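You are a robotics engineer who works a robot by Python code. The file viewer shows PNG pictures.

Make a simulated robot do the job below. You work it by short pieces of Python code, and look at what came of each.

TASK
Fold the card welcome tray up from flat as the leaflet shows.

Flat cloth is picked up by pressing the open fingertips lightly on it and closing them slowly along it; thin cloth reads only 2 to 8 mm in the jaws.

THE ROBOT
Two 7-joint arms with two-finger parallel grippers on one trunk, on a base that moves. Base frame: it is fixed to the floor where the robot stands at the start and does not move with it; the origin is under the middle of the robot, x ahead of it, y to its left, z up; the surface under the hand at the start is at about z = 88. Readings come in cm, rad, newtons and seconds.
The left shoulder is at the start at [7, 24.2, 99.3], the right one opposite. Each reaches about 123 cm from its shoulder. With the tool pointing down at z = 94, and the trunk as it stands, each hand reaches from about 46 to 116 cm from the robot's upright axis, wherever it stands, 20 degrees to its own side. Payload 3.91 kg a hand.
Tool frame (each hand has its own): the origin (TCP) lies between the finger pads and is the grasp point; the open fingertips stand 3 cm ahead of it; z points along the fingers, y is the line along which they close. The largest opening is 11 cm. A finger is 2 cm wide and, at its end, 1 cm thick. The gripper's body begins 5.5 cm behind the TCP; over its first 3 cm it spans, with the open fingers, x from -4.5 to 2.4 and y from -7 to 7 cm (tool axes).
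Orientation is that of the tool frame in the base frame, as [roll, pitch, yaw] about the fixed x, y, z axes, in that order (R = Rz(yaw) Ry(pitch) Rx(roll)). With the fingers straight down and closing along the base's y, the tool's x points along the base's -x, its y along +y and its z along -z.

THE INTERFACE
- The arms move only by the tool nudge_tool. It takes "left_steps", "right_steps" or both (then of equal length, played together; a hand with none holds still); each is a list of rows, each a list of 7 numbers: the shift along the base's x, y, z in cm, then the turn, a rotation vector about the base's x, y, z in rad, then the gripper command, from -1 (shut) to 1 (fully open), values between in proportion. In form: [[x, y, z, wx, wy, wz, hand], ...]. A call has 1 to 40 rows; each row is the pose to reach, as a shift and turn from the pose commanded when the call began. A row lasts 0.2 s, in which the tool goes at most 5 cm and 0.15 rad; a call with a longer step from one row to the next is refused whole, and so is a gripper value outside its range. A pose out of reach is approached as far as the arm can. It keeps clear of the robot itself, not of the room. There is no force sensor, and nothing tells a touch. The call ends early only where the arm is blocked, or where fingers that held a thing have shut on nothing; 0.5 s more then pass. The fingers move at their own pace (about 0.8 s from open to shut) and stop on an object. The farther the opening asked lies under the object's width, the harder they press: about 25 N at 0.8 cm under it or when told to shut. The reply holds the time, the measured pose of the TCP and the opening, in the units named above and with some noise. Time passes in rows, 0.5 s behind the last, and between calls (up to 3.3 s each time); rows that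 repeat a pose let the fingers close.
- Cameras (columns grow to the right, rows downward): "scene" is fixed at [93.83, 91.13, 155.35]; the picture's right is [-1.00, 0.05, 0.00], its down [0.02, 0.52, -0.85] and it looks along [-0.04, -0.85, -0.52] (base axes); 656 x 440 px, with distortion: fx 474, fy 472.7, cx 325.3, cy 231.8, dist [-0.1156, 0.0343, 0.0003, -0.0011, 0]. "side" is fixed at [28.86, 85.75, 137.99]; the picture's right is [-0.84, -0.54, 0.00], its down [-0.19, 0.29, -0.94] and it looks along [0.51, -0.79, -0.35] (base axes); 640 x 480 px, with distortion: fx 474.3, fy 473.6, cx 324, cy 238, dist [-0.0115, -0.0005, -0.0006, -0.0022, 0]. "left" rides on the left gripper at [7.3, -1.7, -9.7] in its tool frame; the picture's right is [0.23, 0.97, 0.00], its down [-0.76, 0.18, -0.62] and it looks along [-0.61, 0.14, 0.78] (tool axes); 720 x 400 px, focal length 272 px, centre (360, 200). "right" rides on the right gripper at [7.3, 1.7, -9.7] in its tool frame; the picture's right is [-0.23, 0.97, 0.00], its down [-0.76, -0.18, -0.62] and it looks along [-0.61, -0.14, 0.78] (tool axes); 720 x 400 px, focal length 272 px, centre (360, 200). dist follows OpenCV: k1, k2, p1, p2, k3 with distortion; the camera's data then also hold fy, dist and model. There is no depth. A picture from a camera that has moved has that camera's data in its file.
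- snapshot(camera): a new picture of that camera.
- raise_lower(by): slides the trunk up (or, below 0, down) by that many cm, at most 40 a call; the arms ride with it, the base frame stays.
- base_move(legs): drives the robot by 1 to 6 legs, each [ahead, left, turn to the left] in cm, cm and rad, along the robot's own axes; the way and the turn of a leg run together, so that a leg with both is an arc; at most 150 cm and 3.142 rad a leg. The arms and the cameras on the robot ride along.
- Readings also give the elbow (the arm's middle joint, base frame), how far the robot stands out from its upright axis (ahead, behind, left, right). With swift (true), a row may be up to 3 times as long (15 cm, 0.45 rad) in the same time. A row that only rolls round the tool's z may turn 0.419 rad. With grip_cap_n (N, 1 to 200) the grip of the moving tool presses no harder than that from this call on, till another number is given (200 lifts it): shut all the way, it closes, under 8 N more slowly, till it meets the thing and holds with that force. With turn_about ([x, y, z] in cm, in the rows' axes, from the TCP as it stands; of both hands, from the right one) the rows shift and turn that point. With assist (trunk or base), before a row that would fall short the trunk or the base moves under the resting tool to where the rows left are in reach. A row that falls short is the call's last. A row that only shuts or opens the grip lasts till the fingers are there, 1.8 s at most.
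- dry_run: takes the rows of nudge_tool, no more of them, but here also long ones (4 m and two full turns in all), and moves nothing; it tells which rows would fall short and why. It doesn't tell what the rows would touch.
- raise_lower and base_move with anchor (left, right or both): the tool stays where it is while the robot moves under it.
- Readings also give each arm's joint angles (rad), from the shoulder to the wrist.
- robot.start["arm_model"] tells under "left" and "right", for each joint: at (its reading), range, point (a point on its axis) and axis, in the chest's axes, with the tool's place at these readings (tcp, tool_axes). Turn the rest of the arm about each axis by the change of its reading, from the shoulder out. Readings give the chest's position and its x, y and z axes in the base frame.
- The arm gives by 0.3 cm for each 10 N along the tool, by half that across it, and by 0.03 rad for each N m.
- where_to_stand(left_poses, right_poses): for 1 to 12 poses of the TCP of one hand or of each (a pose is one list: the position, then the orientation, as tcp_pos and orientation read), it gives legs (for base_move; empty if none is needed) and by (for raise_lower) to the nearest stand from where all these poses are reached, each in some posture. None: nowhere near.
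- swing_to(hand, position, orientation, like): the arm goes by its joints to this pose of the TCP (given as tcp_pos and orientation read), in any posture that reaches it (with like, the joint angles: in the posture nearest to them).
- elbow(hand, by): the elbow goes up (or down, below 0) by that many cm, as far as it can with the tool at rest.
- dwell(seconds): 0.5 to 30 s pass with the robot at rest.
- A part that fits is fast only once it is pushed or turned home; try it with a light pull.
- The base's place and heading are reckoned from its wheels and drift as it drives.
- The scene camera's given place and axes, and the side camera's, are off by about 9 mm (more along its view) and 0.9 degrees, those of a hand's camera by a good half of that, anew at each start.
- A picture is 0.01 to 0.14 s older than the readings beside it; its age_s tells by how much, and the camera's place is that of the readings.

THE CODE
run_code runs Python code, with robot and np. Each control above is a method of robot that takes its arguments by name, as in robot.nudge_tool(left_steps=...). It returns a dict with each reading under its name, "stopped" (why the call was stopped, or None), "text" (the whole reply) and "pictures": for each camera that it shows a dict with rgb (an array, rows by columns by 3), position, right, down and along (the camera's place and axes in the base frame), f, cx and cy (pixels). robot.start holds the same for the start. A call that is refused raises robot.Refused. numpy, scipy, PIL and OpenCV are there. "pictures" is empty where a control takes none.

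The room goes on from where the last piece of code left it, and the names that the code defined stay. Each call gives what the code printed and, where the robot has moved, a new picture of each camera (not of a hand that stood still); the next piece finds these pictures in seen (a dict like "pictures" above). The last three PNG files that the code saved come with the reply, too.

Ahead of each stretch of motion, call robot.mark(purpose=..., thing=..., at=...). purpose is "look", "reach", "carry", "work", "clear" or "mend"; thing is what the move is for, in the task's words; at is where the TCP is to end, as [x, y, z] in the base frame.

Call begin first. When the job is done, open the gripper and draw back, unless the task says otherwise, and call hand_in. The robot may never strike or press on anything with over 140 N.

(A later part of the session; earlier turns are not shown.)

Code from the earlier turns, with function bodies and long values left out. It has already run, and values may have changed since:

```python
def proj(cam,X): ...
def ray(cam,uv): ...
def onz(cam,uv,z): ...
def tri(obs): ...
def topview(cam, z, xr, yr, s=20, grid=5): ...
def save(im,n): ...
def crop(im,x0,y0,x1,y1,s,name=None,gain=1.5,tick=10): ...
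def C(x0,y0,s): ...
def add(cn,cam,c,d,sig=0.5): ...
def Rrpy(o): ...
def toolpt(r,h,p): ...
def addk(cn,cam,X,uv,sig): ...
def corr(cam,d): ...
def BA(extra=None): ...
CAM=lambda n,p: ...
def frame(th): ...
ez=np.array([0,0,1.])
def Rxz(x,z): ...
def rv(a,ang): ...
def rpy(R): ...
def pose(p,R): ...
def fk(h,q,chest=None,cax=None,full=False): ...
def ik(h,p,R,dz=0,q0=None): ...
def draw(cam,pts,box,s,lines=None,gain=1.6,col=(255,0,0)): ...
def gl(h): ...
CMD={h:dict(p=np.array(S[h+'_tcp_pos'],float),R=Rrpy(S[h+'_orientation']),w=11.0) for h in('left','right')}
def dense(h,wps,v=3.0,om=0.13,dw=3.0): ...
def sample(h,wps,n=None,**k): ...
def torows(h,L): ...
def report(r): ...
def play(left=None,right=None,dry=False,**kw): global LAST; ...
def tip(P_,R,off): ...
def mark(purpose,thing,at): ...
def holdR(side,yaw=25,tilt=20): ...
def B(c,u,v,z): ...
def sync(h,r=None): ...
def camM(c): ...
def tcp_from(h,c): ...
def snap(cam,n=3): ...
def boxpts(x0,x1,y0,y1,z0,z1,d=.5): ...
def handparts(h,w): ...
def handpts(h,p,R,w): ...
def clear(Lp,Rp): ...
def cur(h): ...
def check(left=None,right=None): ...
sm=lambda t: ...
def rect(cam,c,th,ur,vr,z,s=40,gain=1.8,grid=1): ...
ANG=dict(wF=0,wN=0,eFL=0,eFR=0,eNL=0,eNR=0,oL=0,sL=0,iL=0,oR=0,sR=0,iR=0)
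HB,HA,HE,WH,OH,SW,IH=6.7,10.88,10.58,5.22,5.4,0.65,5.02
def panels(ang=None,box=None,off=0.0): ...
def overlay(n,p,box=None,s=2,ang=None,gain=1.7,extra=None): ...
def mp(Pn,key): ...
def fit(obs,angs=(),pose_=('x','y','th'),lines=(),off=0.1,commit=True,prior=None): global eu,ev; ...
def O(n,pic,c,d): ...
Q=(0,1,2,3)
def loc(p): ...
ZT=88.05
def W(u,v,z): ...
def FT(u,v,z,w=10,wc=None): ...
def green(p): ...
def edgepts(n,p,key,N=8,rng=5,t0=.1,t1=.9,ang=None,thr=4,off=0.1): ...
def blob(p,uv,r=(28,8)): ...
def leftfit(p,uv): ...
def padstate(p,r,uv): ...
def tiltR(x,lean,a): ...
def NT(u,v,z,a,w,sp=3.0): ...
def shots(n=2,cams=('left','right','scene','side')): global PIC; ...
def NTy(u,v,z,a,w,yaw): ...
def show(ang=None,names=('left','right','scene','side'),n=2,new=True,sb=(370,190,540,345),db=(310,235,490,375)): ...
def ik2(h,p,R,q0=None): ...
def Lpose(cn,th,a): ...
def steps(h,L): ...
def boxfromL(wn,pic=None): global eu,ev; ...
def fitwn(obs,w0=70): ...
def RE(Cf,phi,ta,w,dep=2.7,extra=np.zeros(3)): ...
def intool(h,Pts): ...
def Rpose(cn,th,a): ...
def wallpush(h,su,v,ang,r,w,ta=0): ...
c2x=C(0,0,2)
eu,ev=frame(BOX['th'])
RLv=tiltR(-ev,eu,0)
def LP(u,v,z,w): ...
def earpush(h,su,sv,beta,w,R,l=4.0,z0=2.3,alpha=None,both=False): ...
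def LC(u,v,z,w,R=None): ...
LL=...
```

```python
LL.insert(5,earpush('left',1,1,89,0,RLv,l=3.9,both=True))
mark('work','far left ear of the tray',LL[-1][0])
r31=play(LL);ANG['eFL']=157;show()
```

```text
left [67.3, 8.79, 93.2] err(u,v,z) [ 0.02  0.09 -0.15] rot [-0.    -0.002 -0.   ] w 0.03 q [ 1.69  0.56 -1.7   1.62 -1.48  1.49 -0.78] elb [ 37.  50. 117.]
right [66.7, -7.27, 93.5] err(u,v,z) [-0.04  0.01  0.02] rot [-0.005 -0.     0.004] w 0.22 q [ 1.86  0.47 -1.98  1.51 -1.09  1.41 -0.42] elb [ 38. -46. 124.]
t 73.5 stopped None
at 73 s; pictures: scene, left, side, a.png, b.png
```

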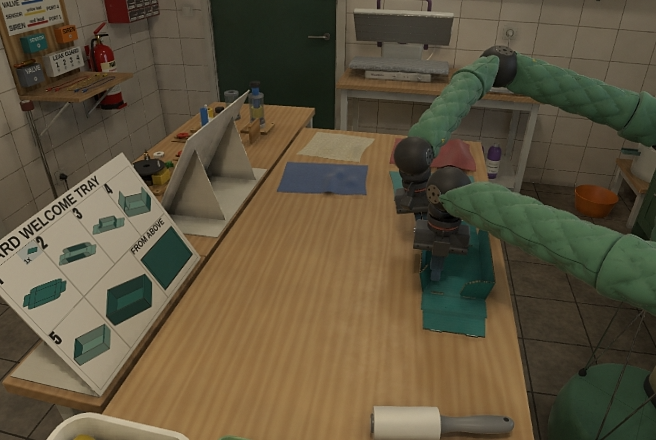

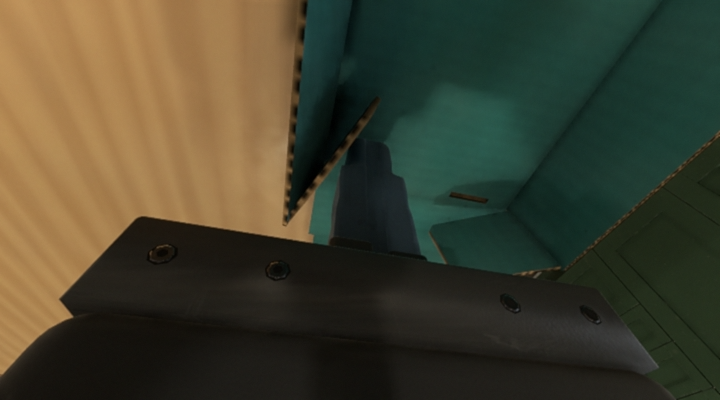

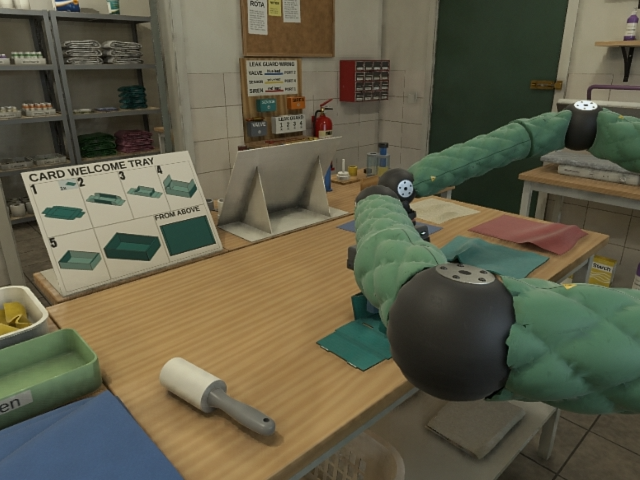

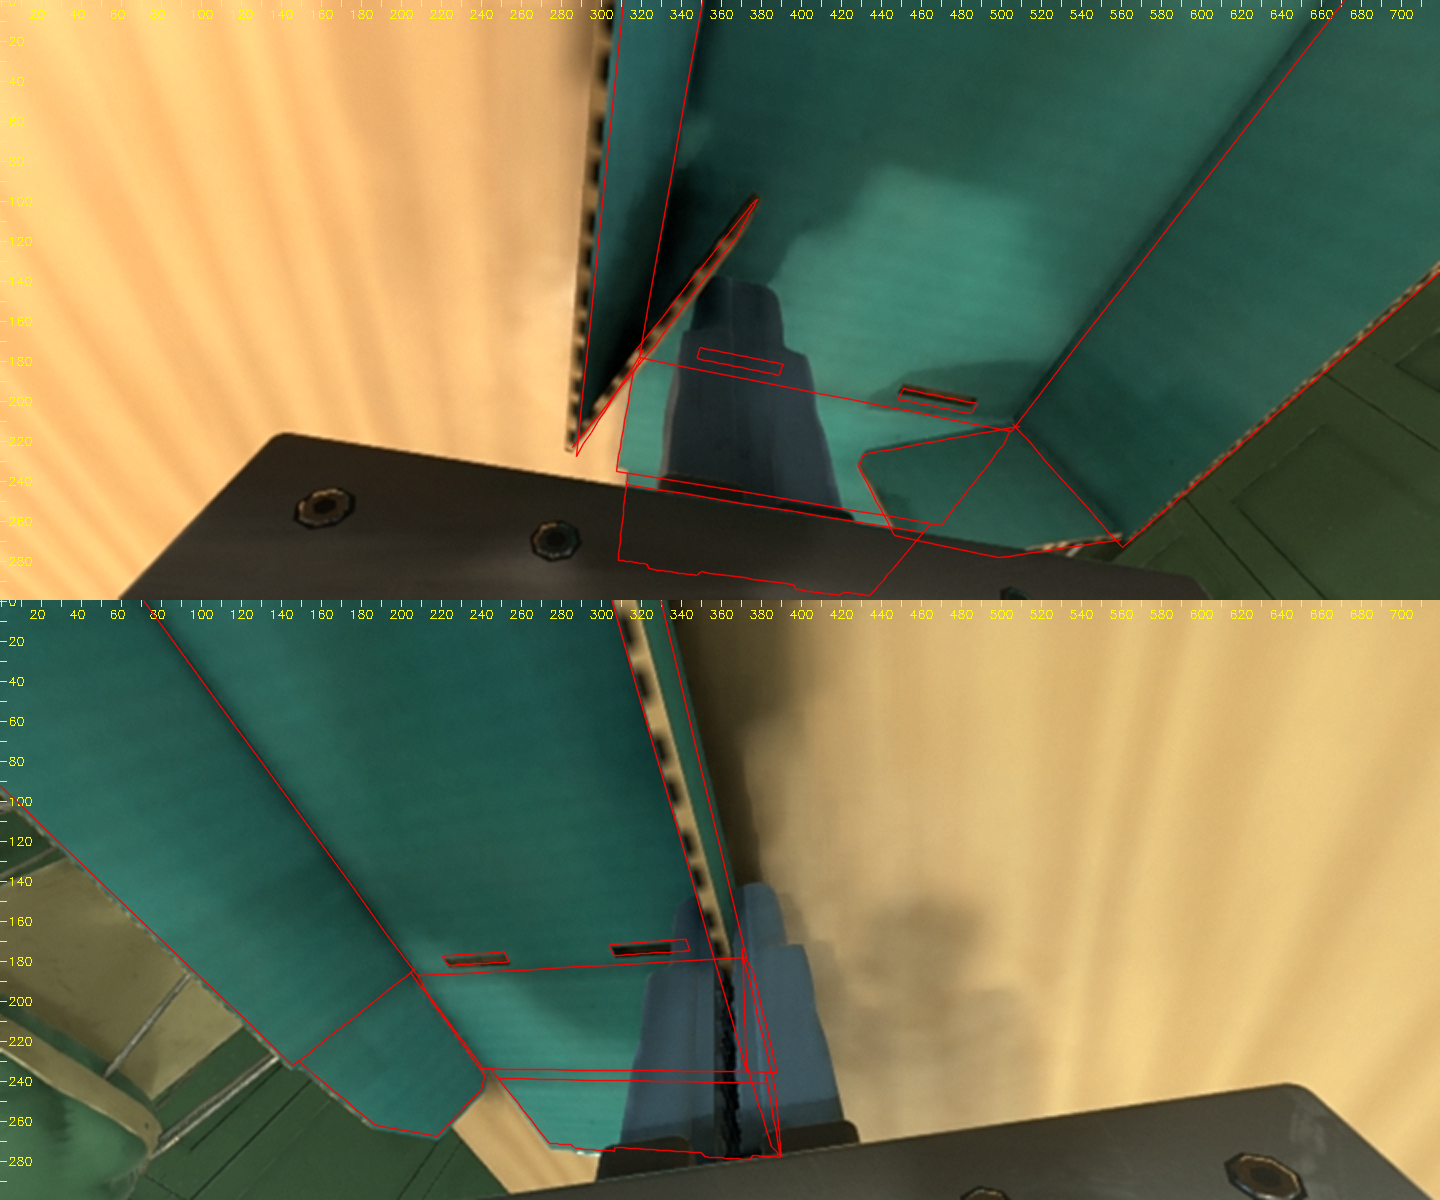

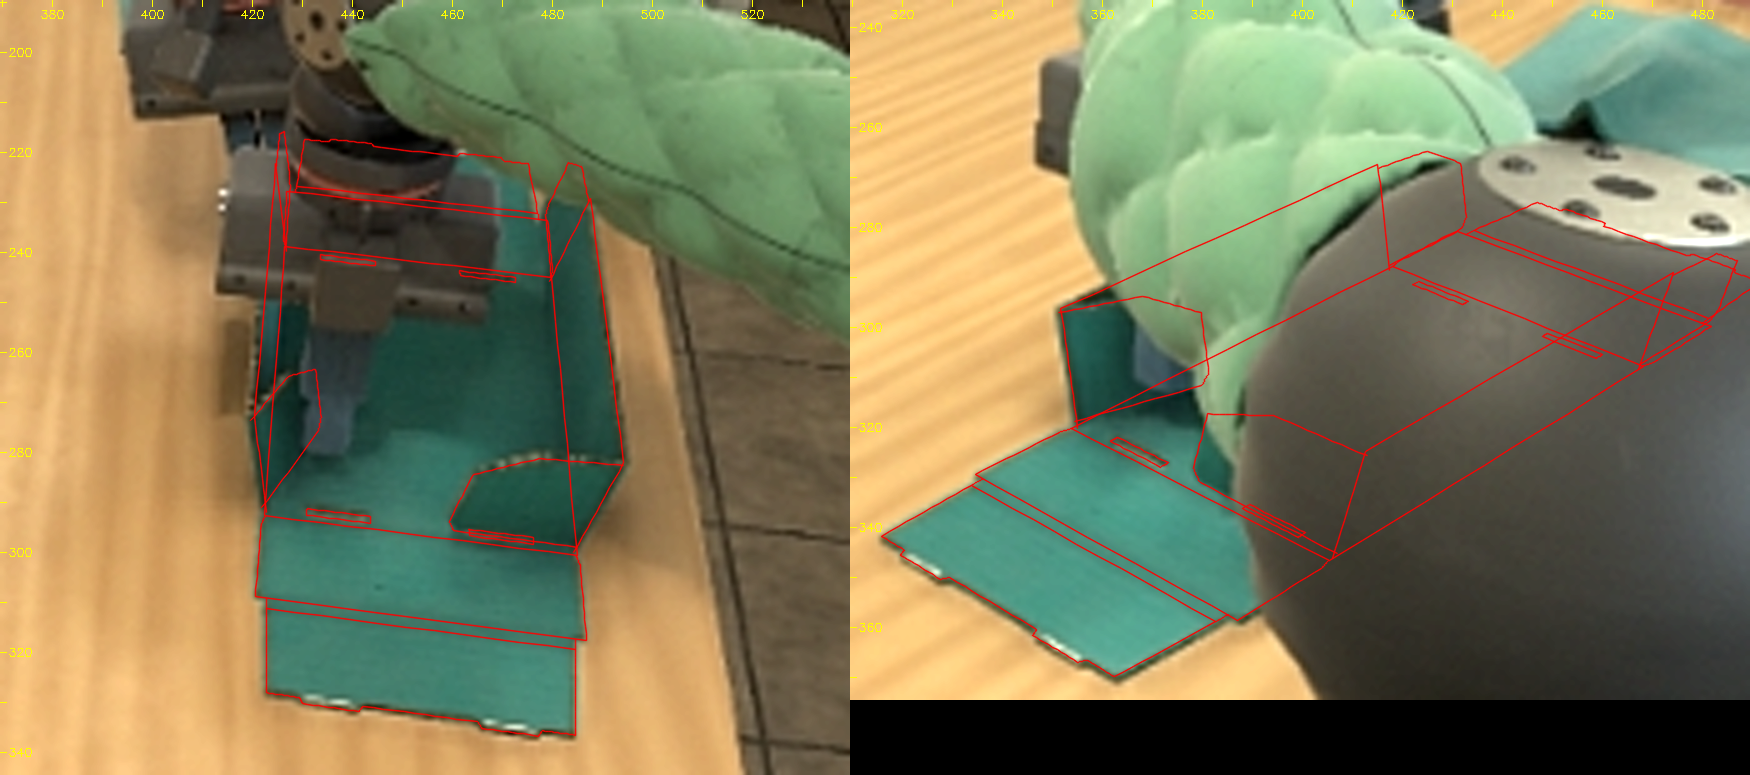

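```python
RRv=tiltR(ev,eu,0)
def LG(v,a,rad=0.9,w=0,dz=0):
    R=tiltR(-ev,-eu,a);return (tip(W(-HB,v,.1+dz),R,(0,0,3+rad)),R,w)
BL=[(0,3.8),(18,3.2),(38,3.2),(58,3.4),(78,3.6),(89,3.9),(98,4.1),(116,4.3),(132,4.3),(147,4.3),(157,4.3)]
for vL in(5,6,7):
    g=LG(vL,14)
    print(vL,'near straddle',[round(clear(g,earpush('right',-1,-1,b,3.5,RRv,l=l)),1).item() for b,l in BL])
    print(vL,'near closed',[round(clear(g,earpush('right',-1,-1,b,0,RRv,l=l,both=True)),1).item() for b,l in BL],round(clear(g,LC(-9.8,-14.4,2.3,0,RRv)),1))
    Ry=rv(ez,-35)@RRv
    print(vL,'near closed yawed',[round(clear(g,earpush('right',-1,-1,b,0,Ry,l=l,both=True)),1).item() for b,l in BL],round(clear(g,LC(-10.1,-14.4,2.3,0,Ry)),1))
```

```text
5 near straddle [1.0, 1.9, 3.0, 4.1, 5.1, 4.4, 3.8, 2.5, 1.5, 0.7, 0.2]
5 near closed [0.2, 0.0, 0.4, 1.4, 2.5, 3.5, 3.6, 2.5, 1.4, 0.6, 0.1] 0.2
5 near closed yawed [3.8, 3.8, 2.9, 2.5, 1.8, 1.2, 0.6, 0.1, 0.0, 0.1, 0.1] 2.9
6 near straddle [1.1, 2.0, 3.0, 4.1, 5.0, 5.4, 4.8, 3.5, 2.5, 1.7, 1.2]
6 near closed [0.4, 0.5, 0.5, 1.4, 2.5, 3.4, 4.2, 3.5, 2.4, 1.3, 0.6] 0.4
6 near closed yawed [4.4, 4.6, 3.8, 3.5, 2.8, 2.1, 1.5, 0.3, 0.1, 0.1, 0.1] 3.5
7 near straddle [1.7, 2.5, 3.2, 4.1, 5.0, 5.7, 5.8, 4.5, 3.5, 2.7, 2.2]
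7 near closed [1.4, 1.5, 1.3, 1.5, 2.5, 3.5, 4.2, 4.3, 3.2, 2.1, 1.4] 1.4
7 near closed yawed [5.0, 5.4, 4.8, 4.5, 3.8, 3.1, 2.5, 1.2, 0.1, 0.1, 0.1] 4.3
at 73 s; pictures: none, as the robot has not moved
```

```python
vL=6.5
LL=[earpush('left',1,1,138,0,RLv,l=4.4,z0=2.6,both=True),earpush('left',1,1,118,0,RLv,l=5.0,z0=3.6,both=True),LC(.3,9,5.4,1.5),LC(-2.5,8,6.5,3,tiltR(-ev,-eu,3)),LC(-5.5,7,6.8,3,tiltR(-ev,-eu,7)),LG(vL,11,6.5,3),LG(vL,13,4.6,3),LG(vL,13,2.5,2.5),LG(vL,13,0.9,1.6),LG(vL,13,0.9,0),LG(vL,13,0.9,0)]
check(LL);print(steps('left',LL))
mark('reach','near long wall of the tray',LL[-1][0])
r32=play(LL);ANG['eFL']=80;show()
```

```text
hand gap [ 3.5  5.   4.9  5.4  8.  10.8 10.6  9.7  9.   9.   9. ]
lowest [np.float64(0.58), np.float64(2.29)]
(np.float64(3.3726099647956547), np.float64(0.06981317007977317))
left [55.4, 10.54, 91.82] err(u,v,z) [ 0.03 -0.08 -0.13] rot [-0.003  0.     0.003] w 0.26 q [ 1.69  0.74 -1.72  2.03 -1.73  1.36 -0.51] elb [ 32.  58. 116.]
right [66.71, -7.27, 93.49] err(u,v,z) [-0.03  0.01  0.01] rot [-0.004 -0.     0.007] w 0.22 q [ 1.86  0.47 -1.98  1.51 -1.09  1.41 -0.42] elb [ 38. -46. 124.]
t 77.2 stopped None
at 77 s; pictures: scene, left, side, a.png, b.png
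```

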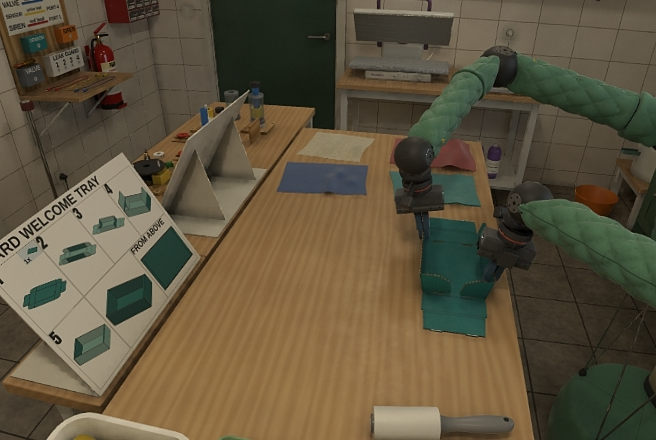

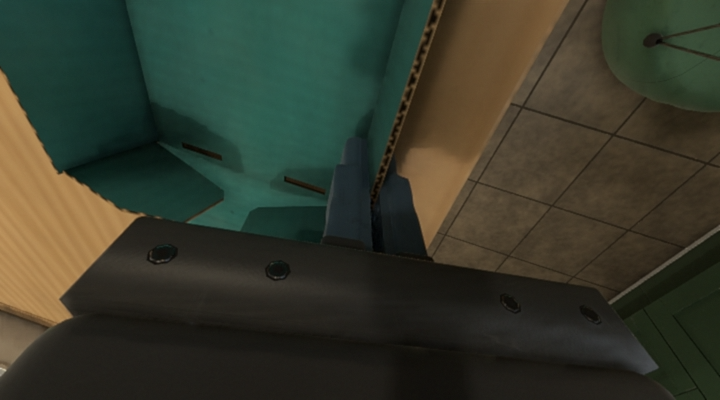

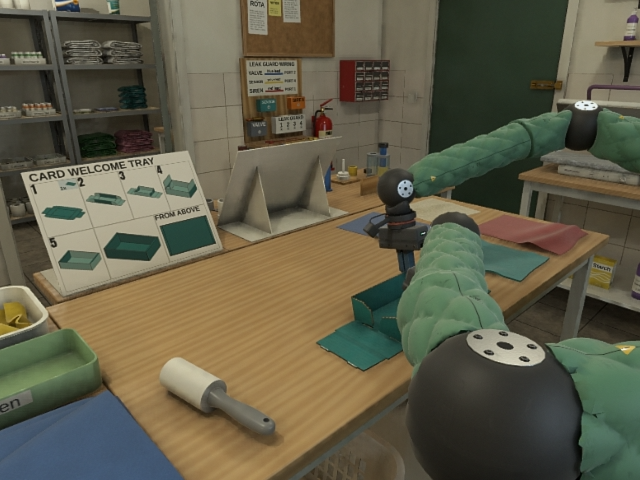

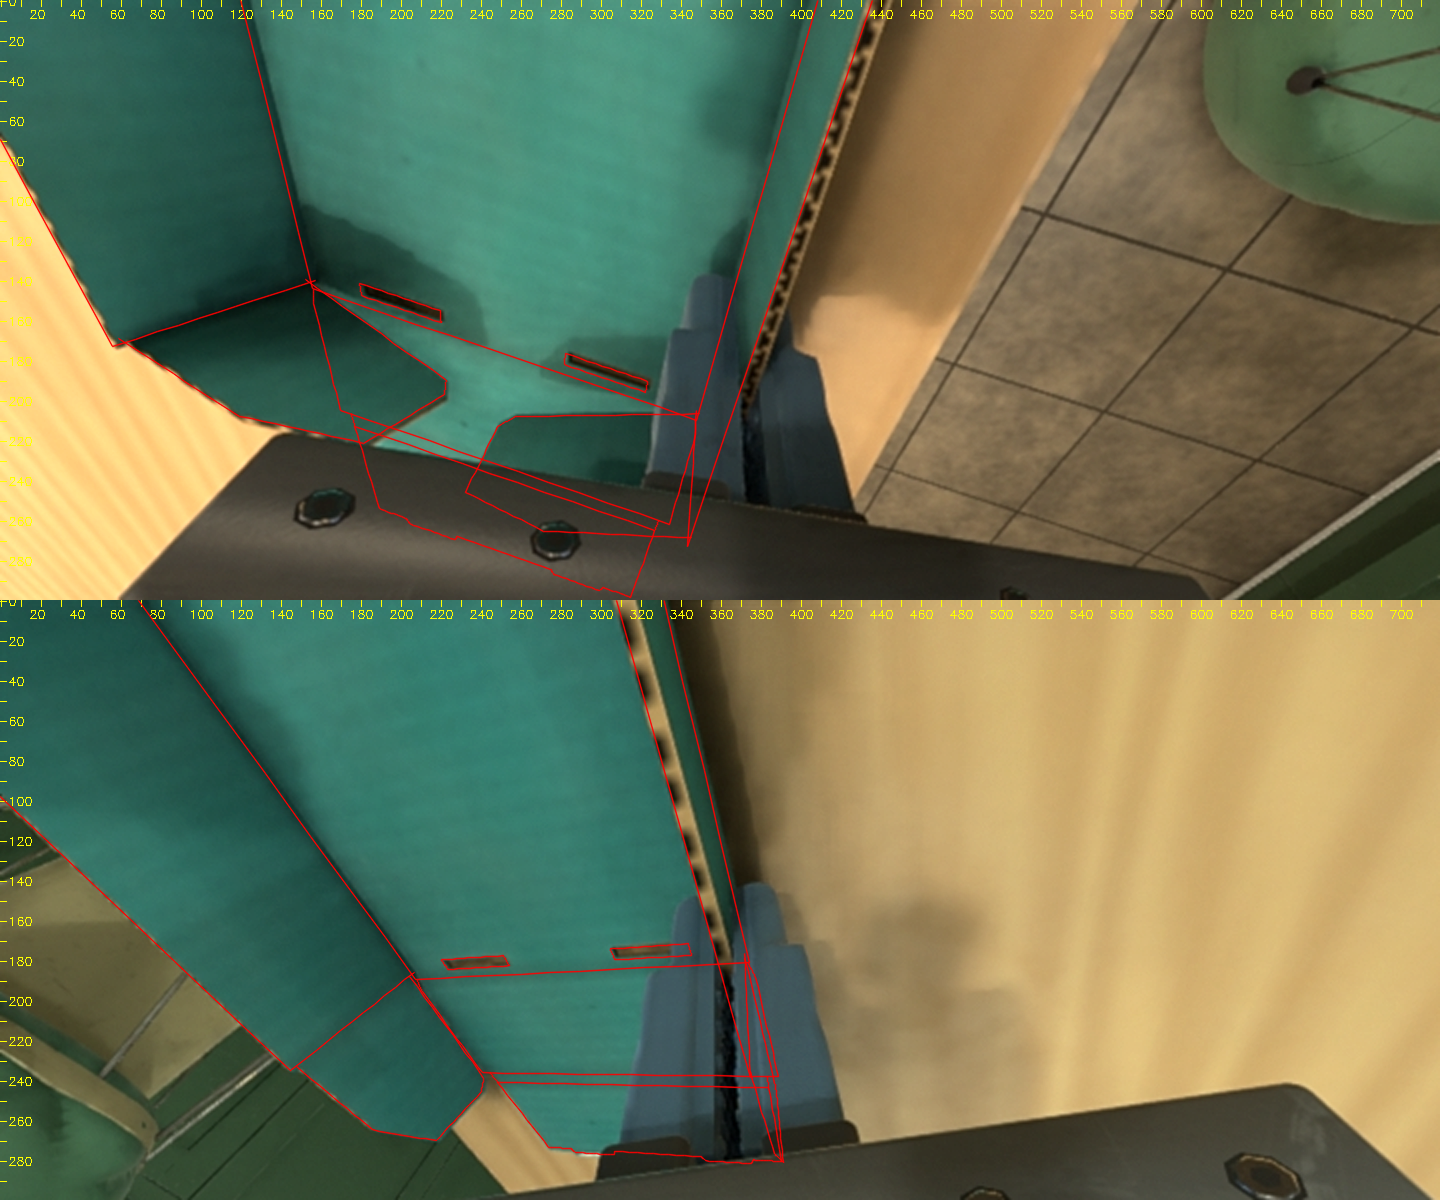

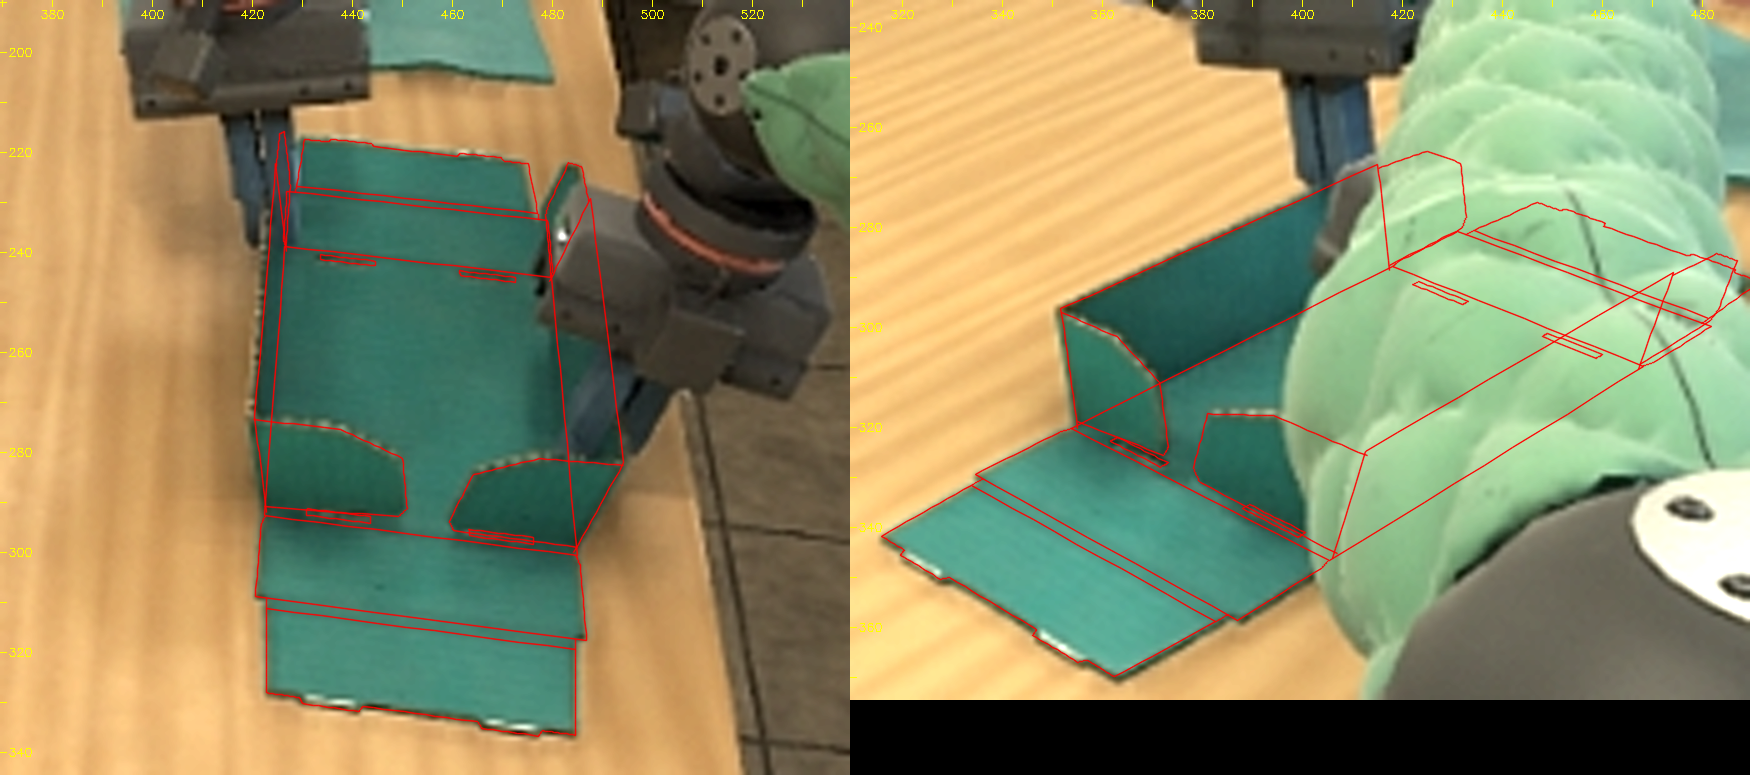

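```python
ANG.update(wN=77,wF=78.5)
LR=[(CMD['right']['p'],CMD['right']['R'],3.5),LC(7.15,-9.5,2.5,3.5,tiltR(ev,eu,9)),LC(7.0,-12,2.4,3.5,tiltR(ev,eu,4)),LC(6.8,-14.1,2.3,3.5,RRv)]
LR+=[earpush('right',1,-1,b,3.5,RRv,l=l) for b,l in[(3,3.8),(18,3.4),(38,3.5),(58,3.7),(78,4),(98,4.3),(116,4.3),(132,4.3),(147,4.3),(159,4.3)]]
check(None,LR);print(steps('right',LR))
mark('work','far right ear of the tray',LR[-1][0])
r33=play(None,LR);ANG['eFR']=157;show()
```

```text
hand gap [ 9.   8.9  9.4 10.2 10.1  9.8  9.1  8.1  6.8  5.3  4.   3.   2.5  2.7]
lowest [np.float64(0.76), np.float64(1.9)]
(np.float64(2.534379648102528), np.float64(0.08726646259971645))
left [55.44, 10.54, 91.86] err(u,v,z) [ 0.07 -0.07 -0.09] rot [-0.001 -0.001  0.003] w 0.26 q [ 1.69  0.74 -1.72  2.03 -1.74  1.36 -0.51] elb [ 32.  58. 116.]
right [62.0, -5.54, 93.36] err(u,v,z) [0.11 0.05 0.01] rot [-0.01  -0.004  0.005] w 3.54 q [ 1.94  0.5  -2.03  1.74 -1.3   1.26 -0.2 ] elb [ 37. -47. 128.]
t 80.8 stopped None
at 81 s; pictures: scene, right, side, a.png, b.png
```

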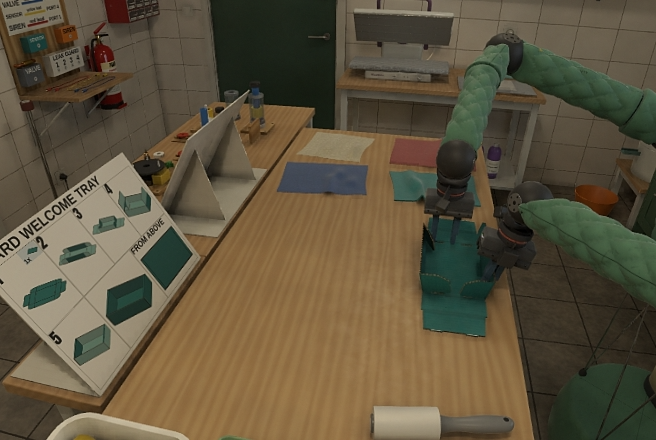

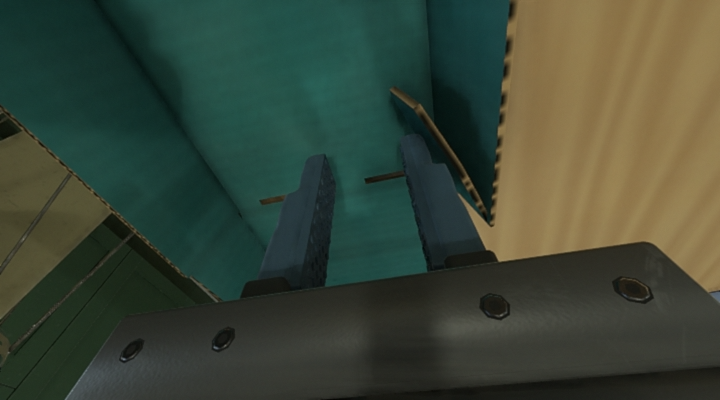

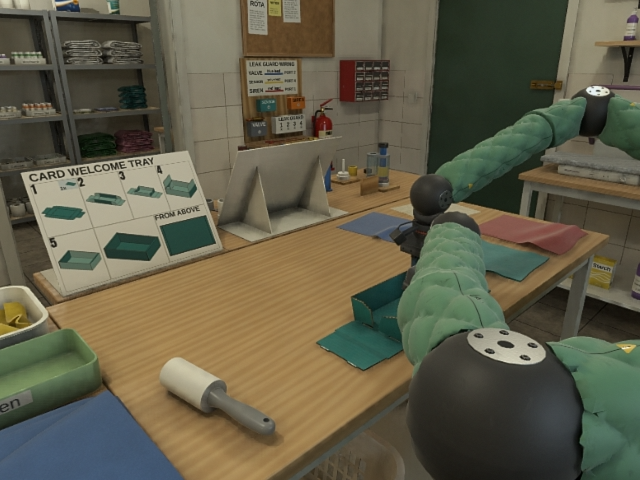

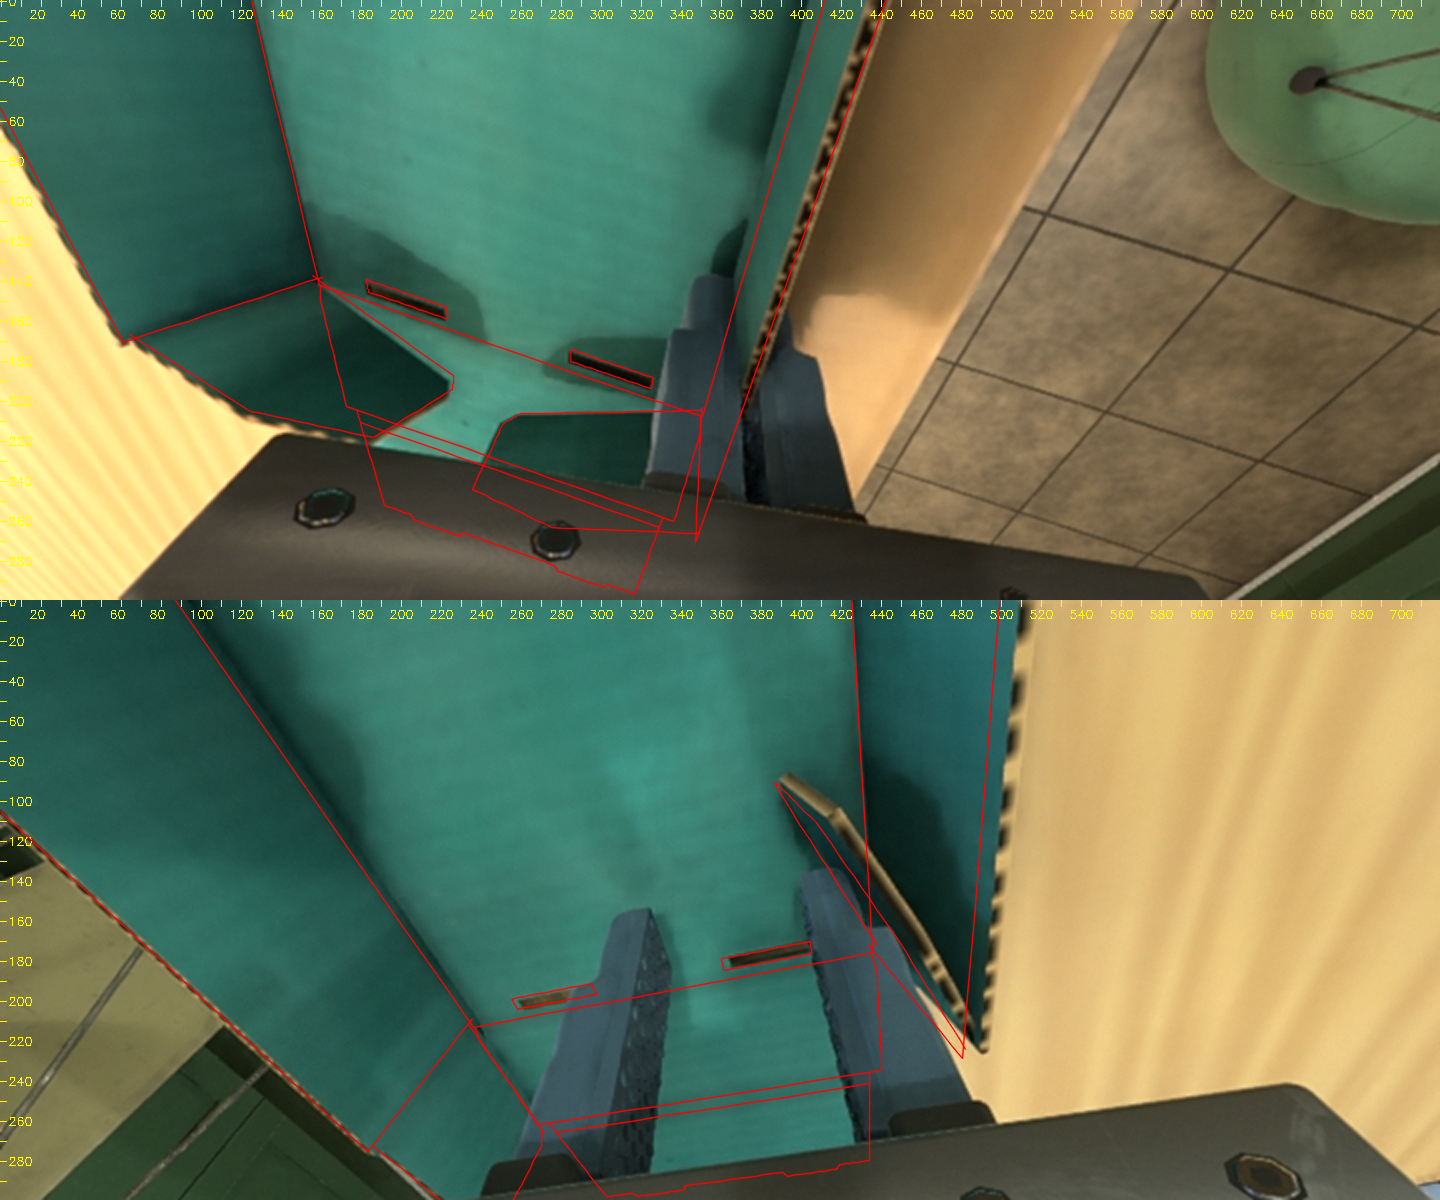

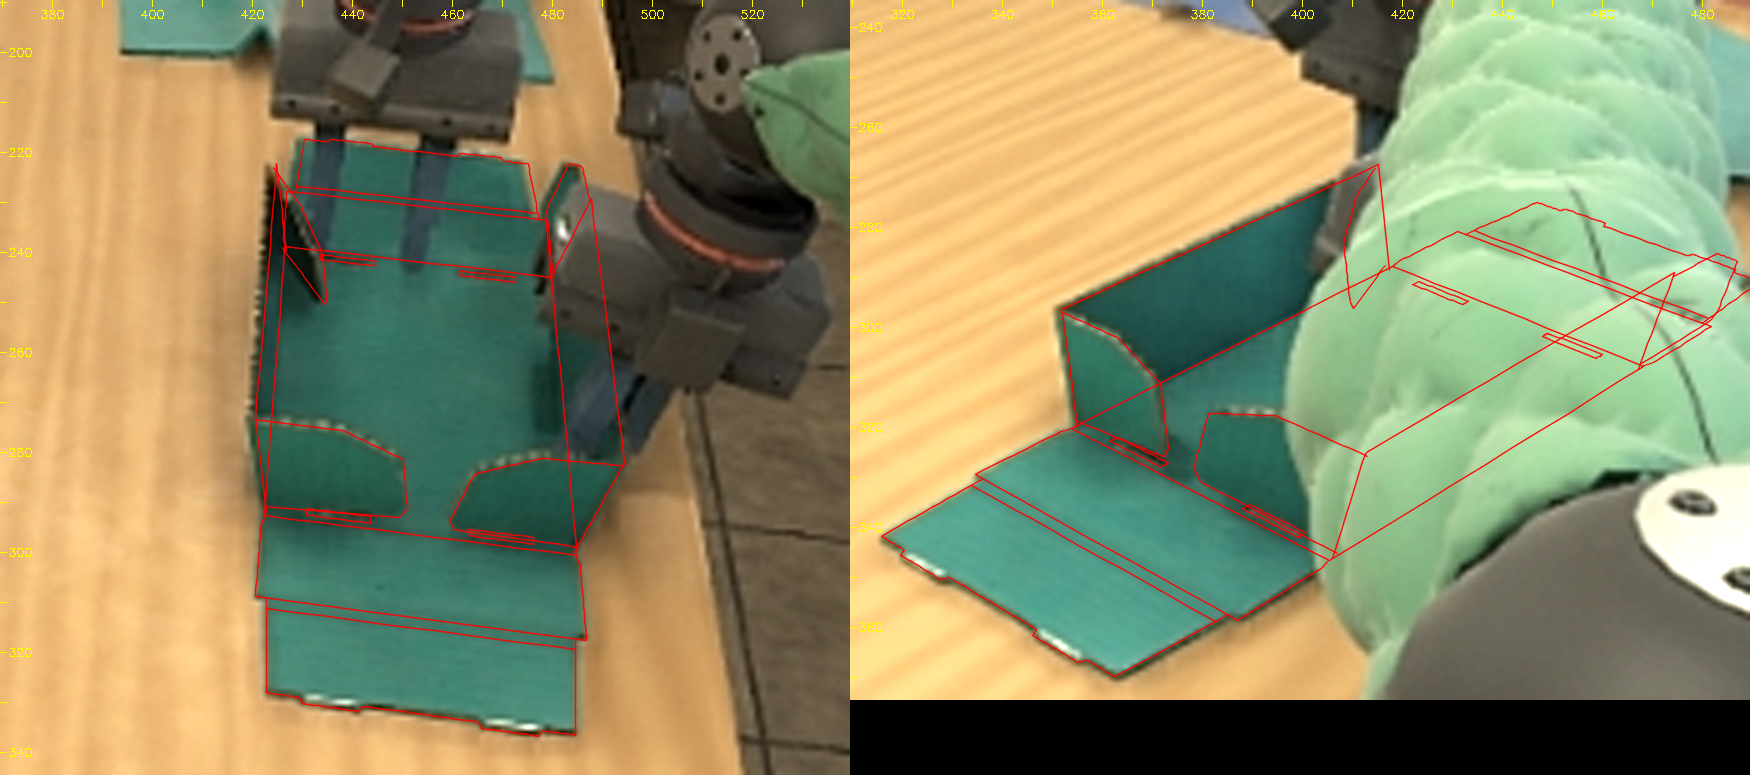

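```python
def RY(yaw,t): return rv(eu,t)@rv(ez,yaw)@RRv
LR=[earpush('right',1,-1,138,3.5,RY(0,2),l=4.4,z0=2.5),earpush('right',1,-1,114,3.2,RY(-3,4),l=4.8,z0=3.0),LC(-.6,-12,4.1,2.6,RY(-7,6)),LC(-2.4,-13.5,5.4,1.5,RY(-11,8)),LC(-5,-14.2,6.2,0,RY(-15,10)),LC(-7.8,-14.2,6.3,0,RY(-19,11)),LC(-9.8,-14.1,5.7,0,RY(-22,12)),LC(-10.2,-14,4,0,RY(-22,12)),LC(-9.9,-14,2.5,0,RY(-22,12))]
LR2=[earpush('right',-1,-1,b,0,RY(-22,12+3*b/157),l=l,both=True) for b,l in BL[:-1]+[(159,4.3)]]
check(None,LR+LR2);print(steps('right',LR+LR2));print([loc(p+R@[0,0,3]) for p,R,_ in LR2])
play(None,LR+LR2,dry=True)
```

```text
hand gap [3.  4.2 6.2 7.4 6.6 5.6 5.  4.3 4.3 4.9 4.9 5.5 6.4 6.5 6.  5.4 4.2 3.2 2.1 1.2]
lowest [np.float64(0.76), np.float64(2.23)]
(np.float64(2.8318811628181364), np.float64(0.07805032643127058))
[array([ -9.2 , -14.43,   2.57]), array([ -8.14, -13.82,   2.57]), array([ -6.94, -13.46,   2.58]), array([ -5.5 , -13.11,   2.59]), array([ -3.72, -12.58,   2.6 ]), array([ -3.01, -11.99,   2.6 ]), array([ -2.73, -11.36,   2.61]), array([ -2.84, -10.03,   2.62]), array([-3.44, -8.97,  2.62]), array([-4.08, -7.85,  2.63]), array([-4.57, -6.7 ,  2.63])]
20 rows; every row is in reach
at 81 s; pictures: scene, side
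```

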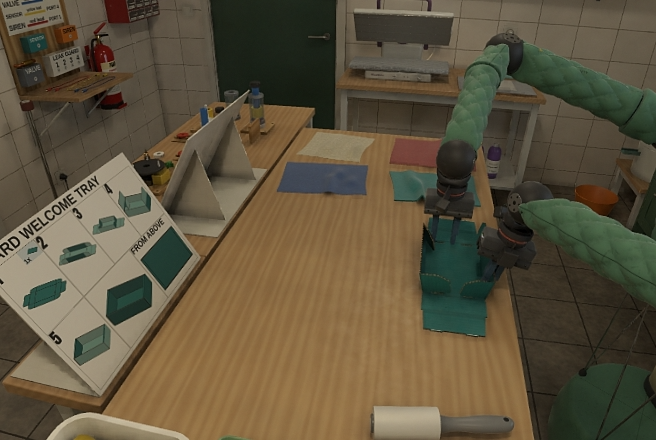

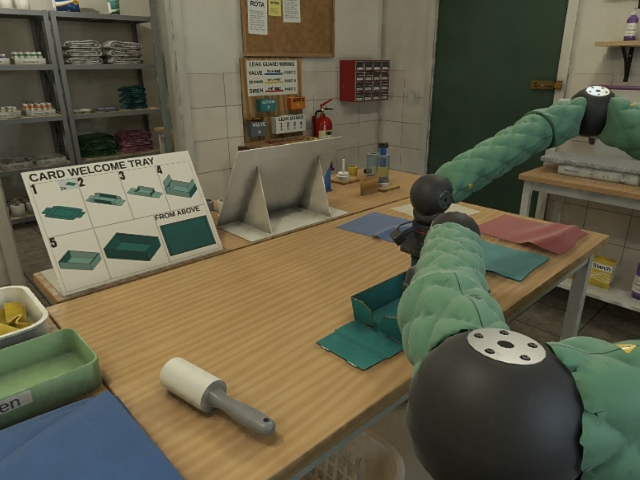

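```python
BL2=[(0,3.8),(18,3.3),(38,3.3),(58,3.4),(78,3.5),(98,3.9),(116,4.1),(132,4.1),(147,3.9),(159,3.7)]
LR2=[earpush('right',-1,-1,b,0,RY(-22,12+7*b/157),l=l,both=True) for b,l in BL2]
check(None,LR+LR2);print(steps('right',LR+LR2))
mark('work','near right ear of the tray',LR2[-1][0])
r34=play(None,LR+LR2);ANG.update(eFR=80,eNR=158);show()
```

```text
hand gap [3.  4.2 6.2 7.4 6.6 5.6 5.  4.3 4.3 4.9 5.1 5.8 6.7 6.8 5.8 4.6 3.7 2.9 2.3]
lowest [np.float64(0.76), np.float64(2.23)]
(np.float64(2.8318811628181364), np.float64(0.07805032643127058))
left [55.42, 10.51, 91.87] err(u,v,z) [ 0.06 -0.1  -0.08] rot [-0.001 -0.001  0.001] w 0.26 q [ 1.69  0.74 -1.72  2.03 -1.73  1.35 -0.51] elb [ 32.  58. 116.]
right [54.36, -4.27, 93.54] err(u,v,z) [-0.07 -0.   -0.06] rot [-0.011 -0.002  0.009] w 0.0 q [ 1.93  0.66 -1.99  1.99 -1.37  0.96  0.29] elb [ 33. -55. 126.]
t 85.3 stopped None
at 85 s; pictures: scene, right, side, a.png, b.png
```

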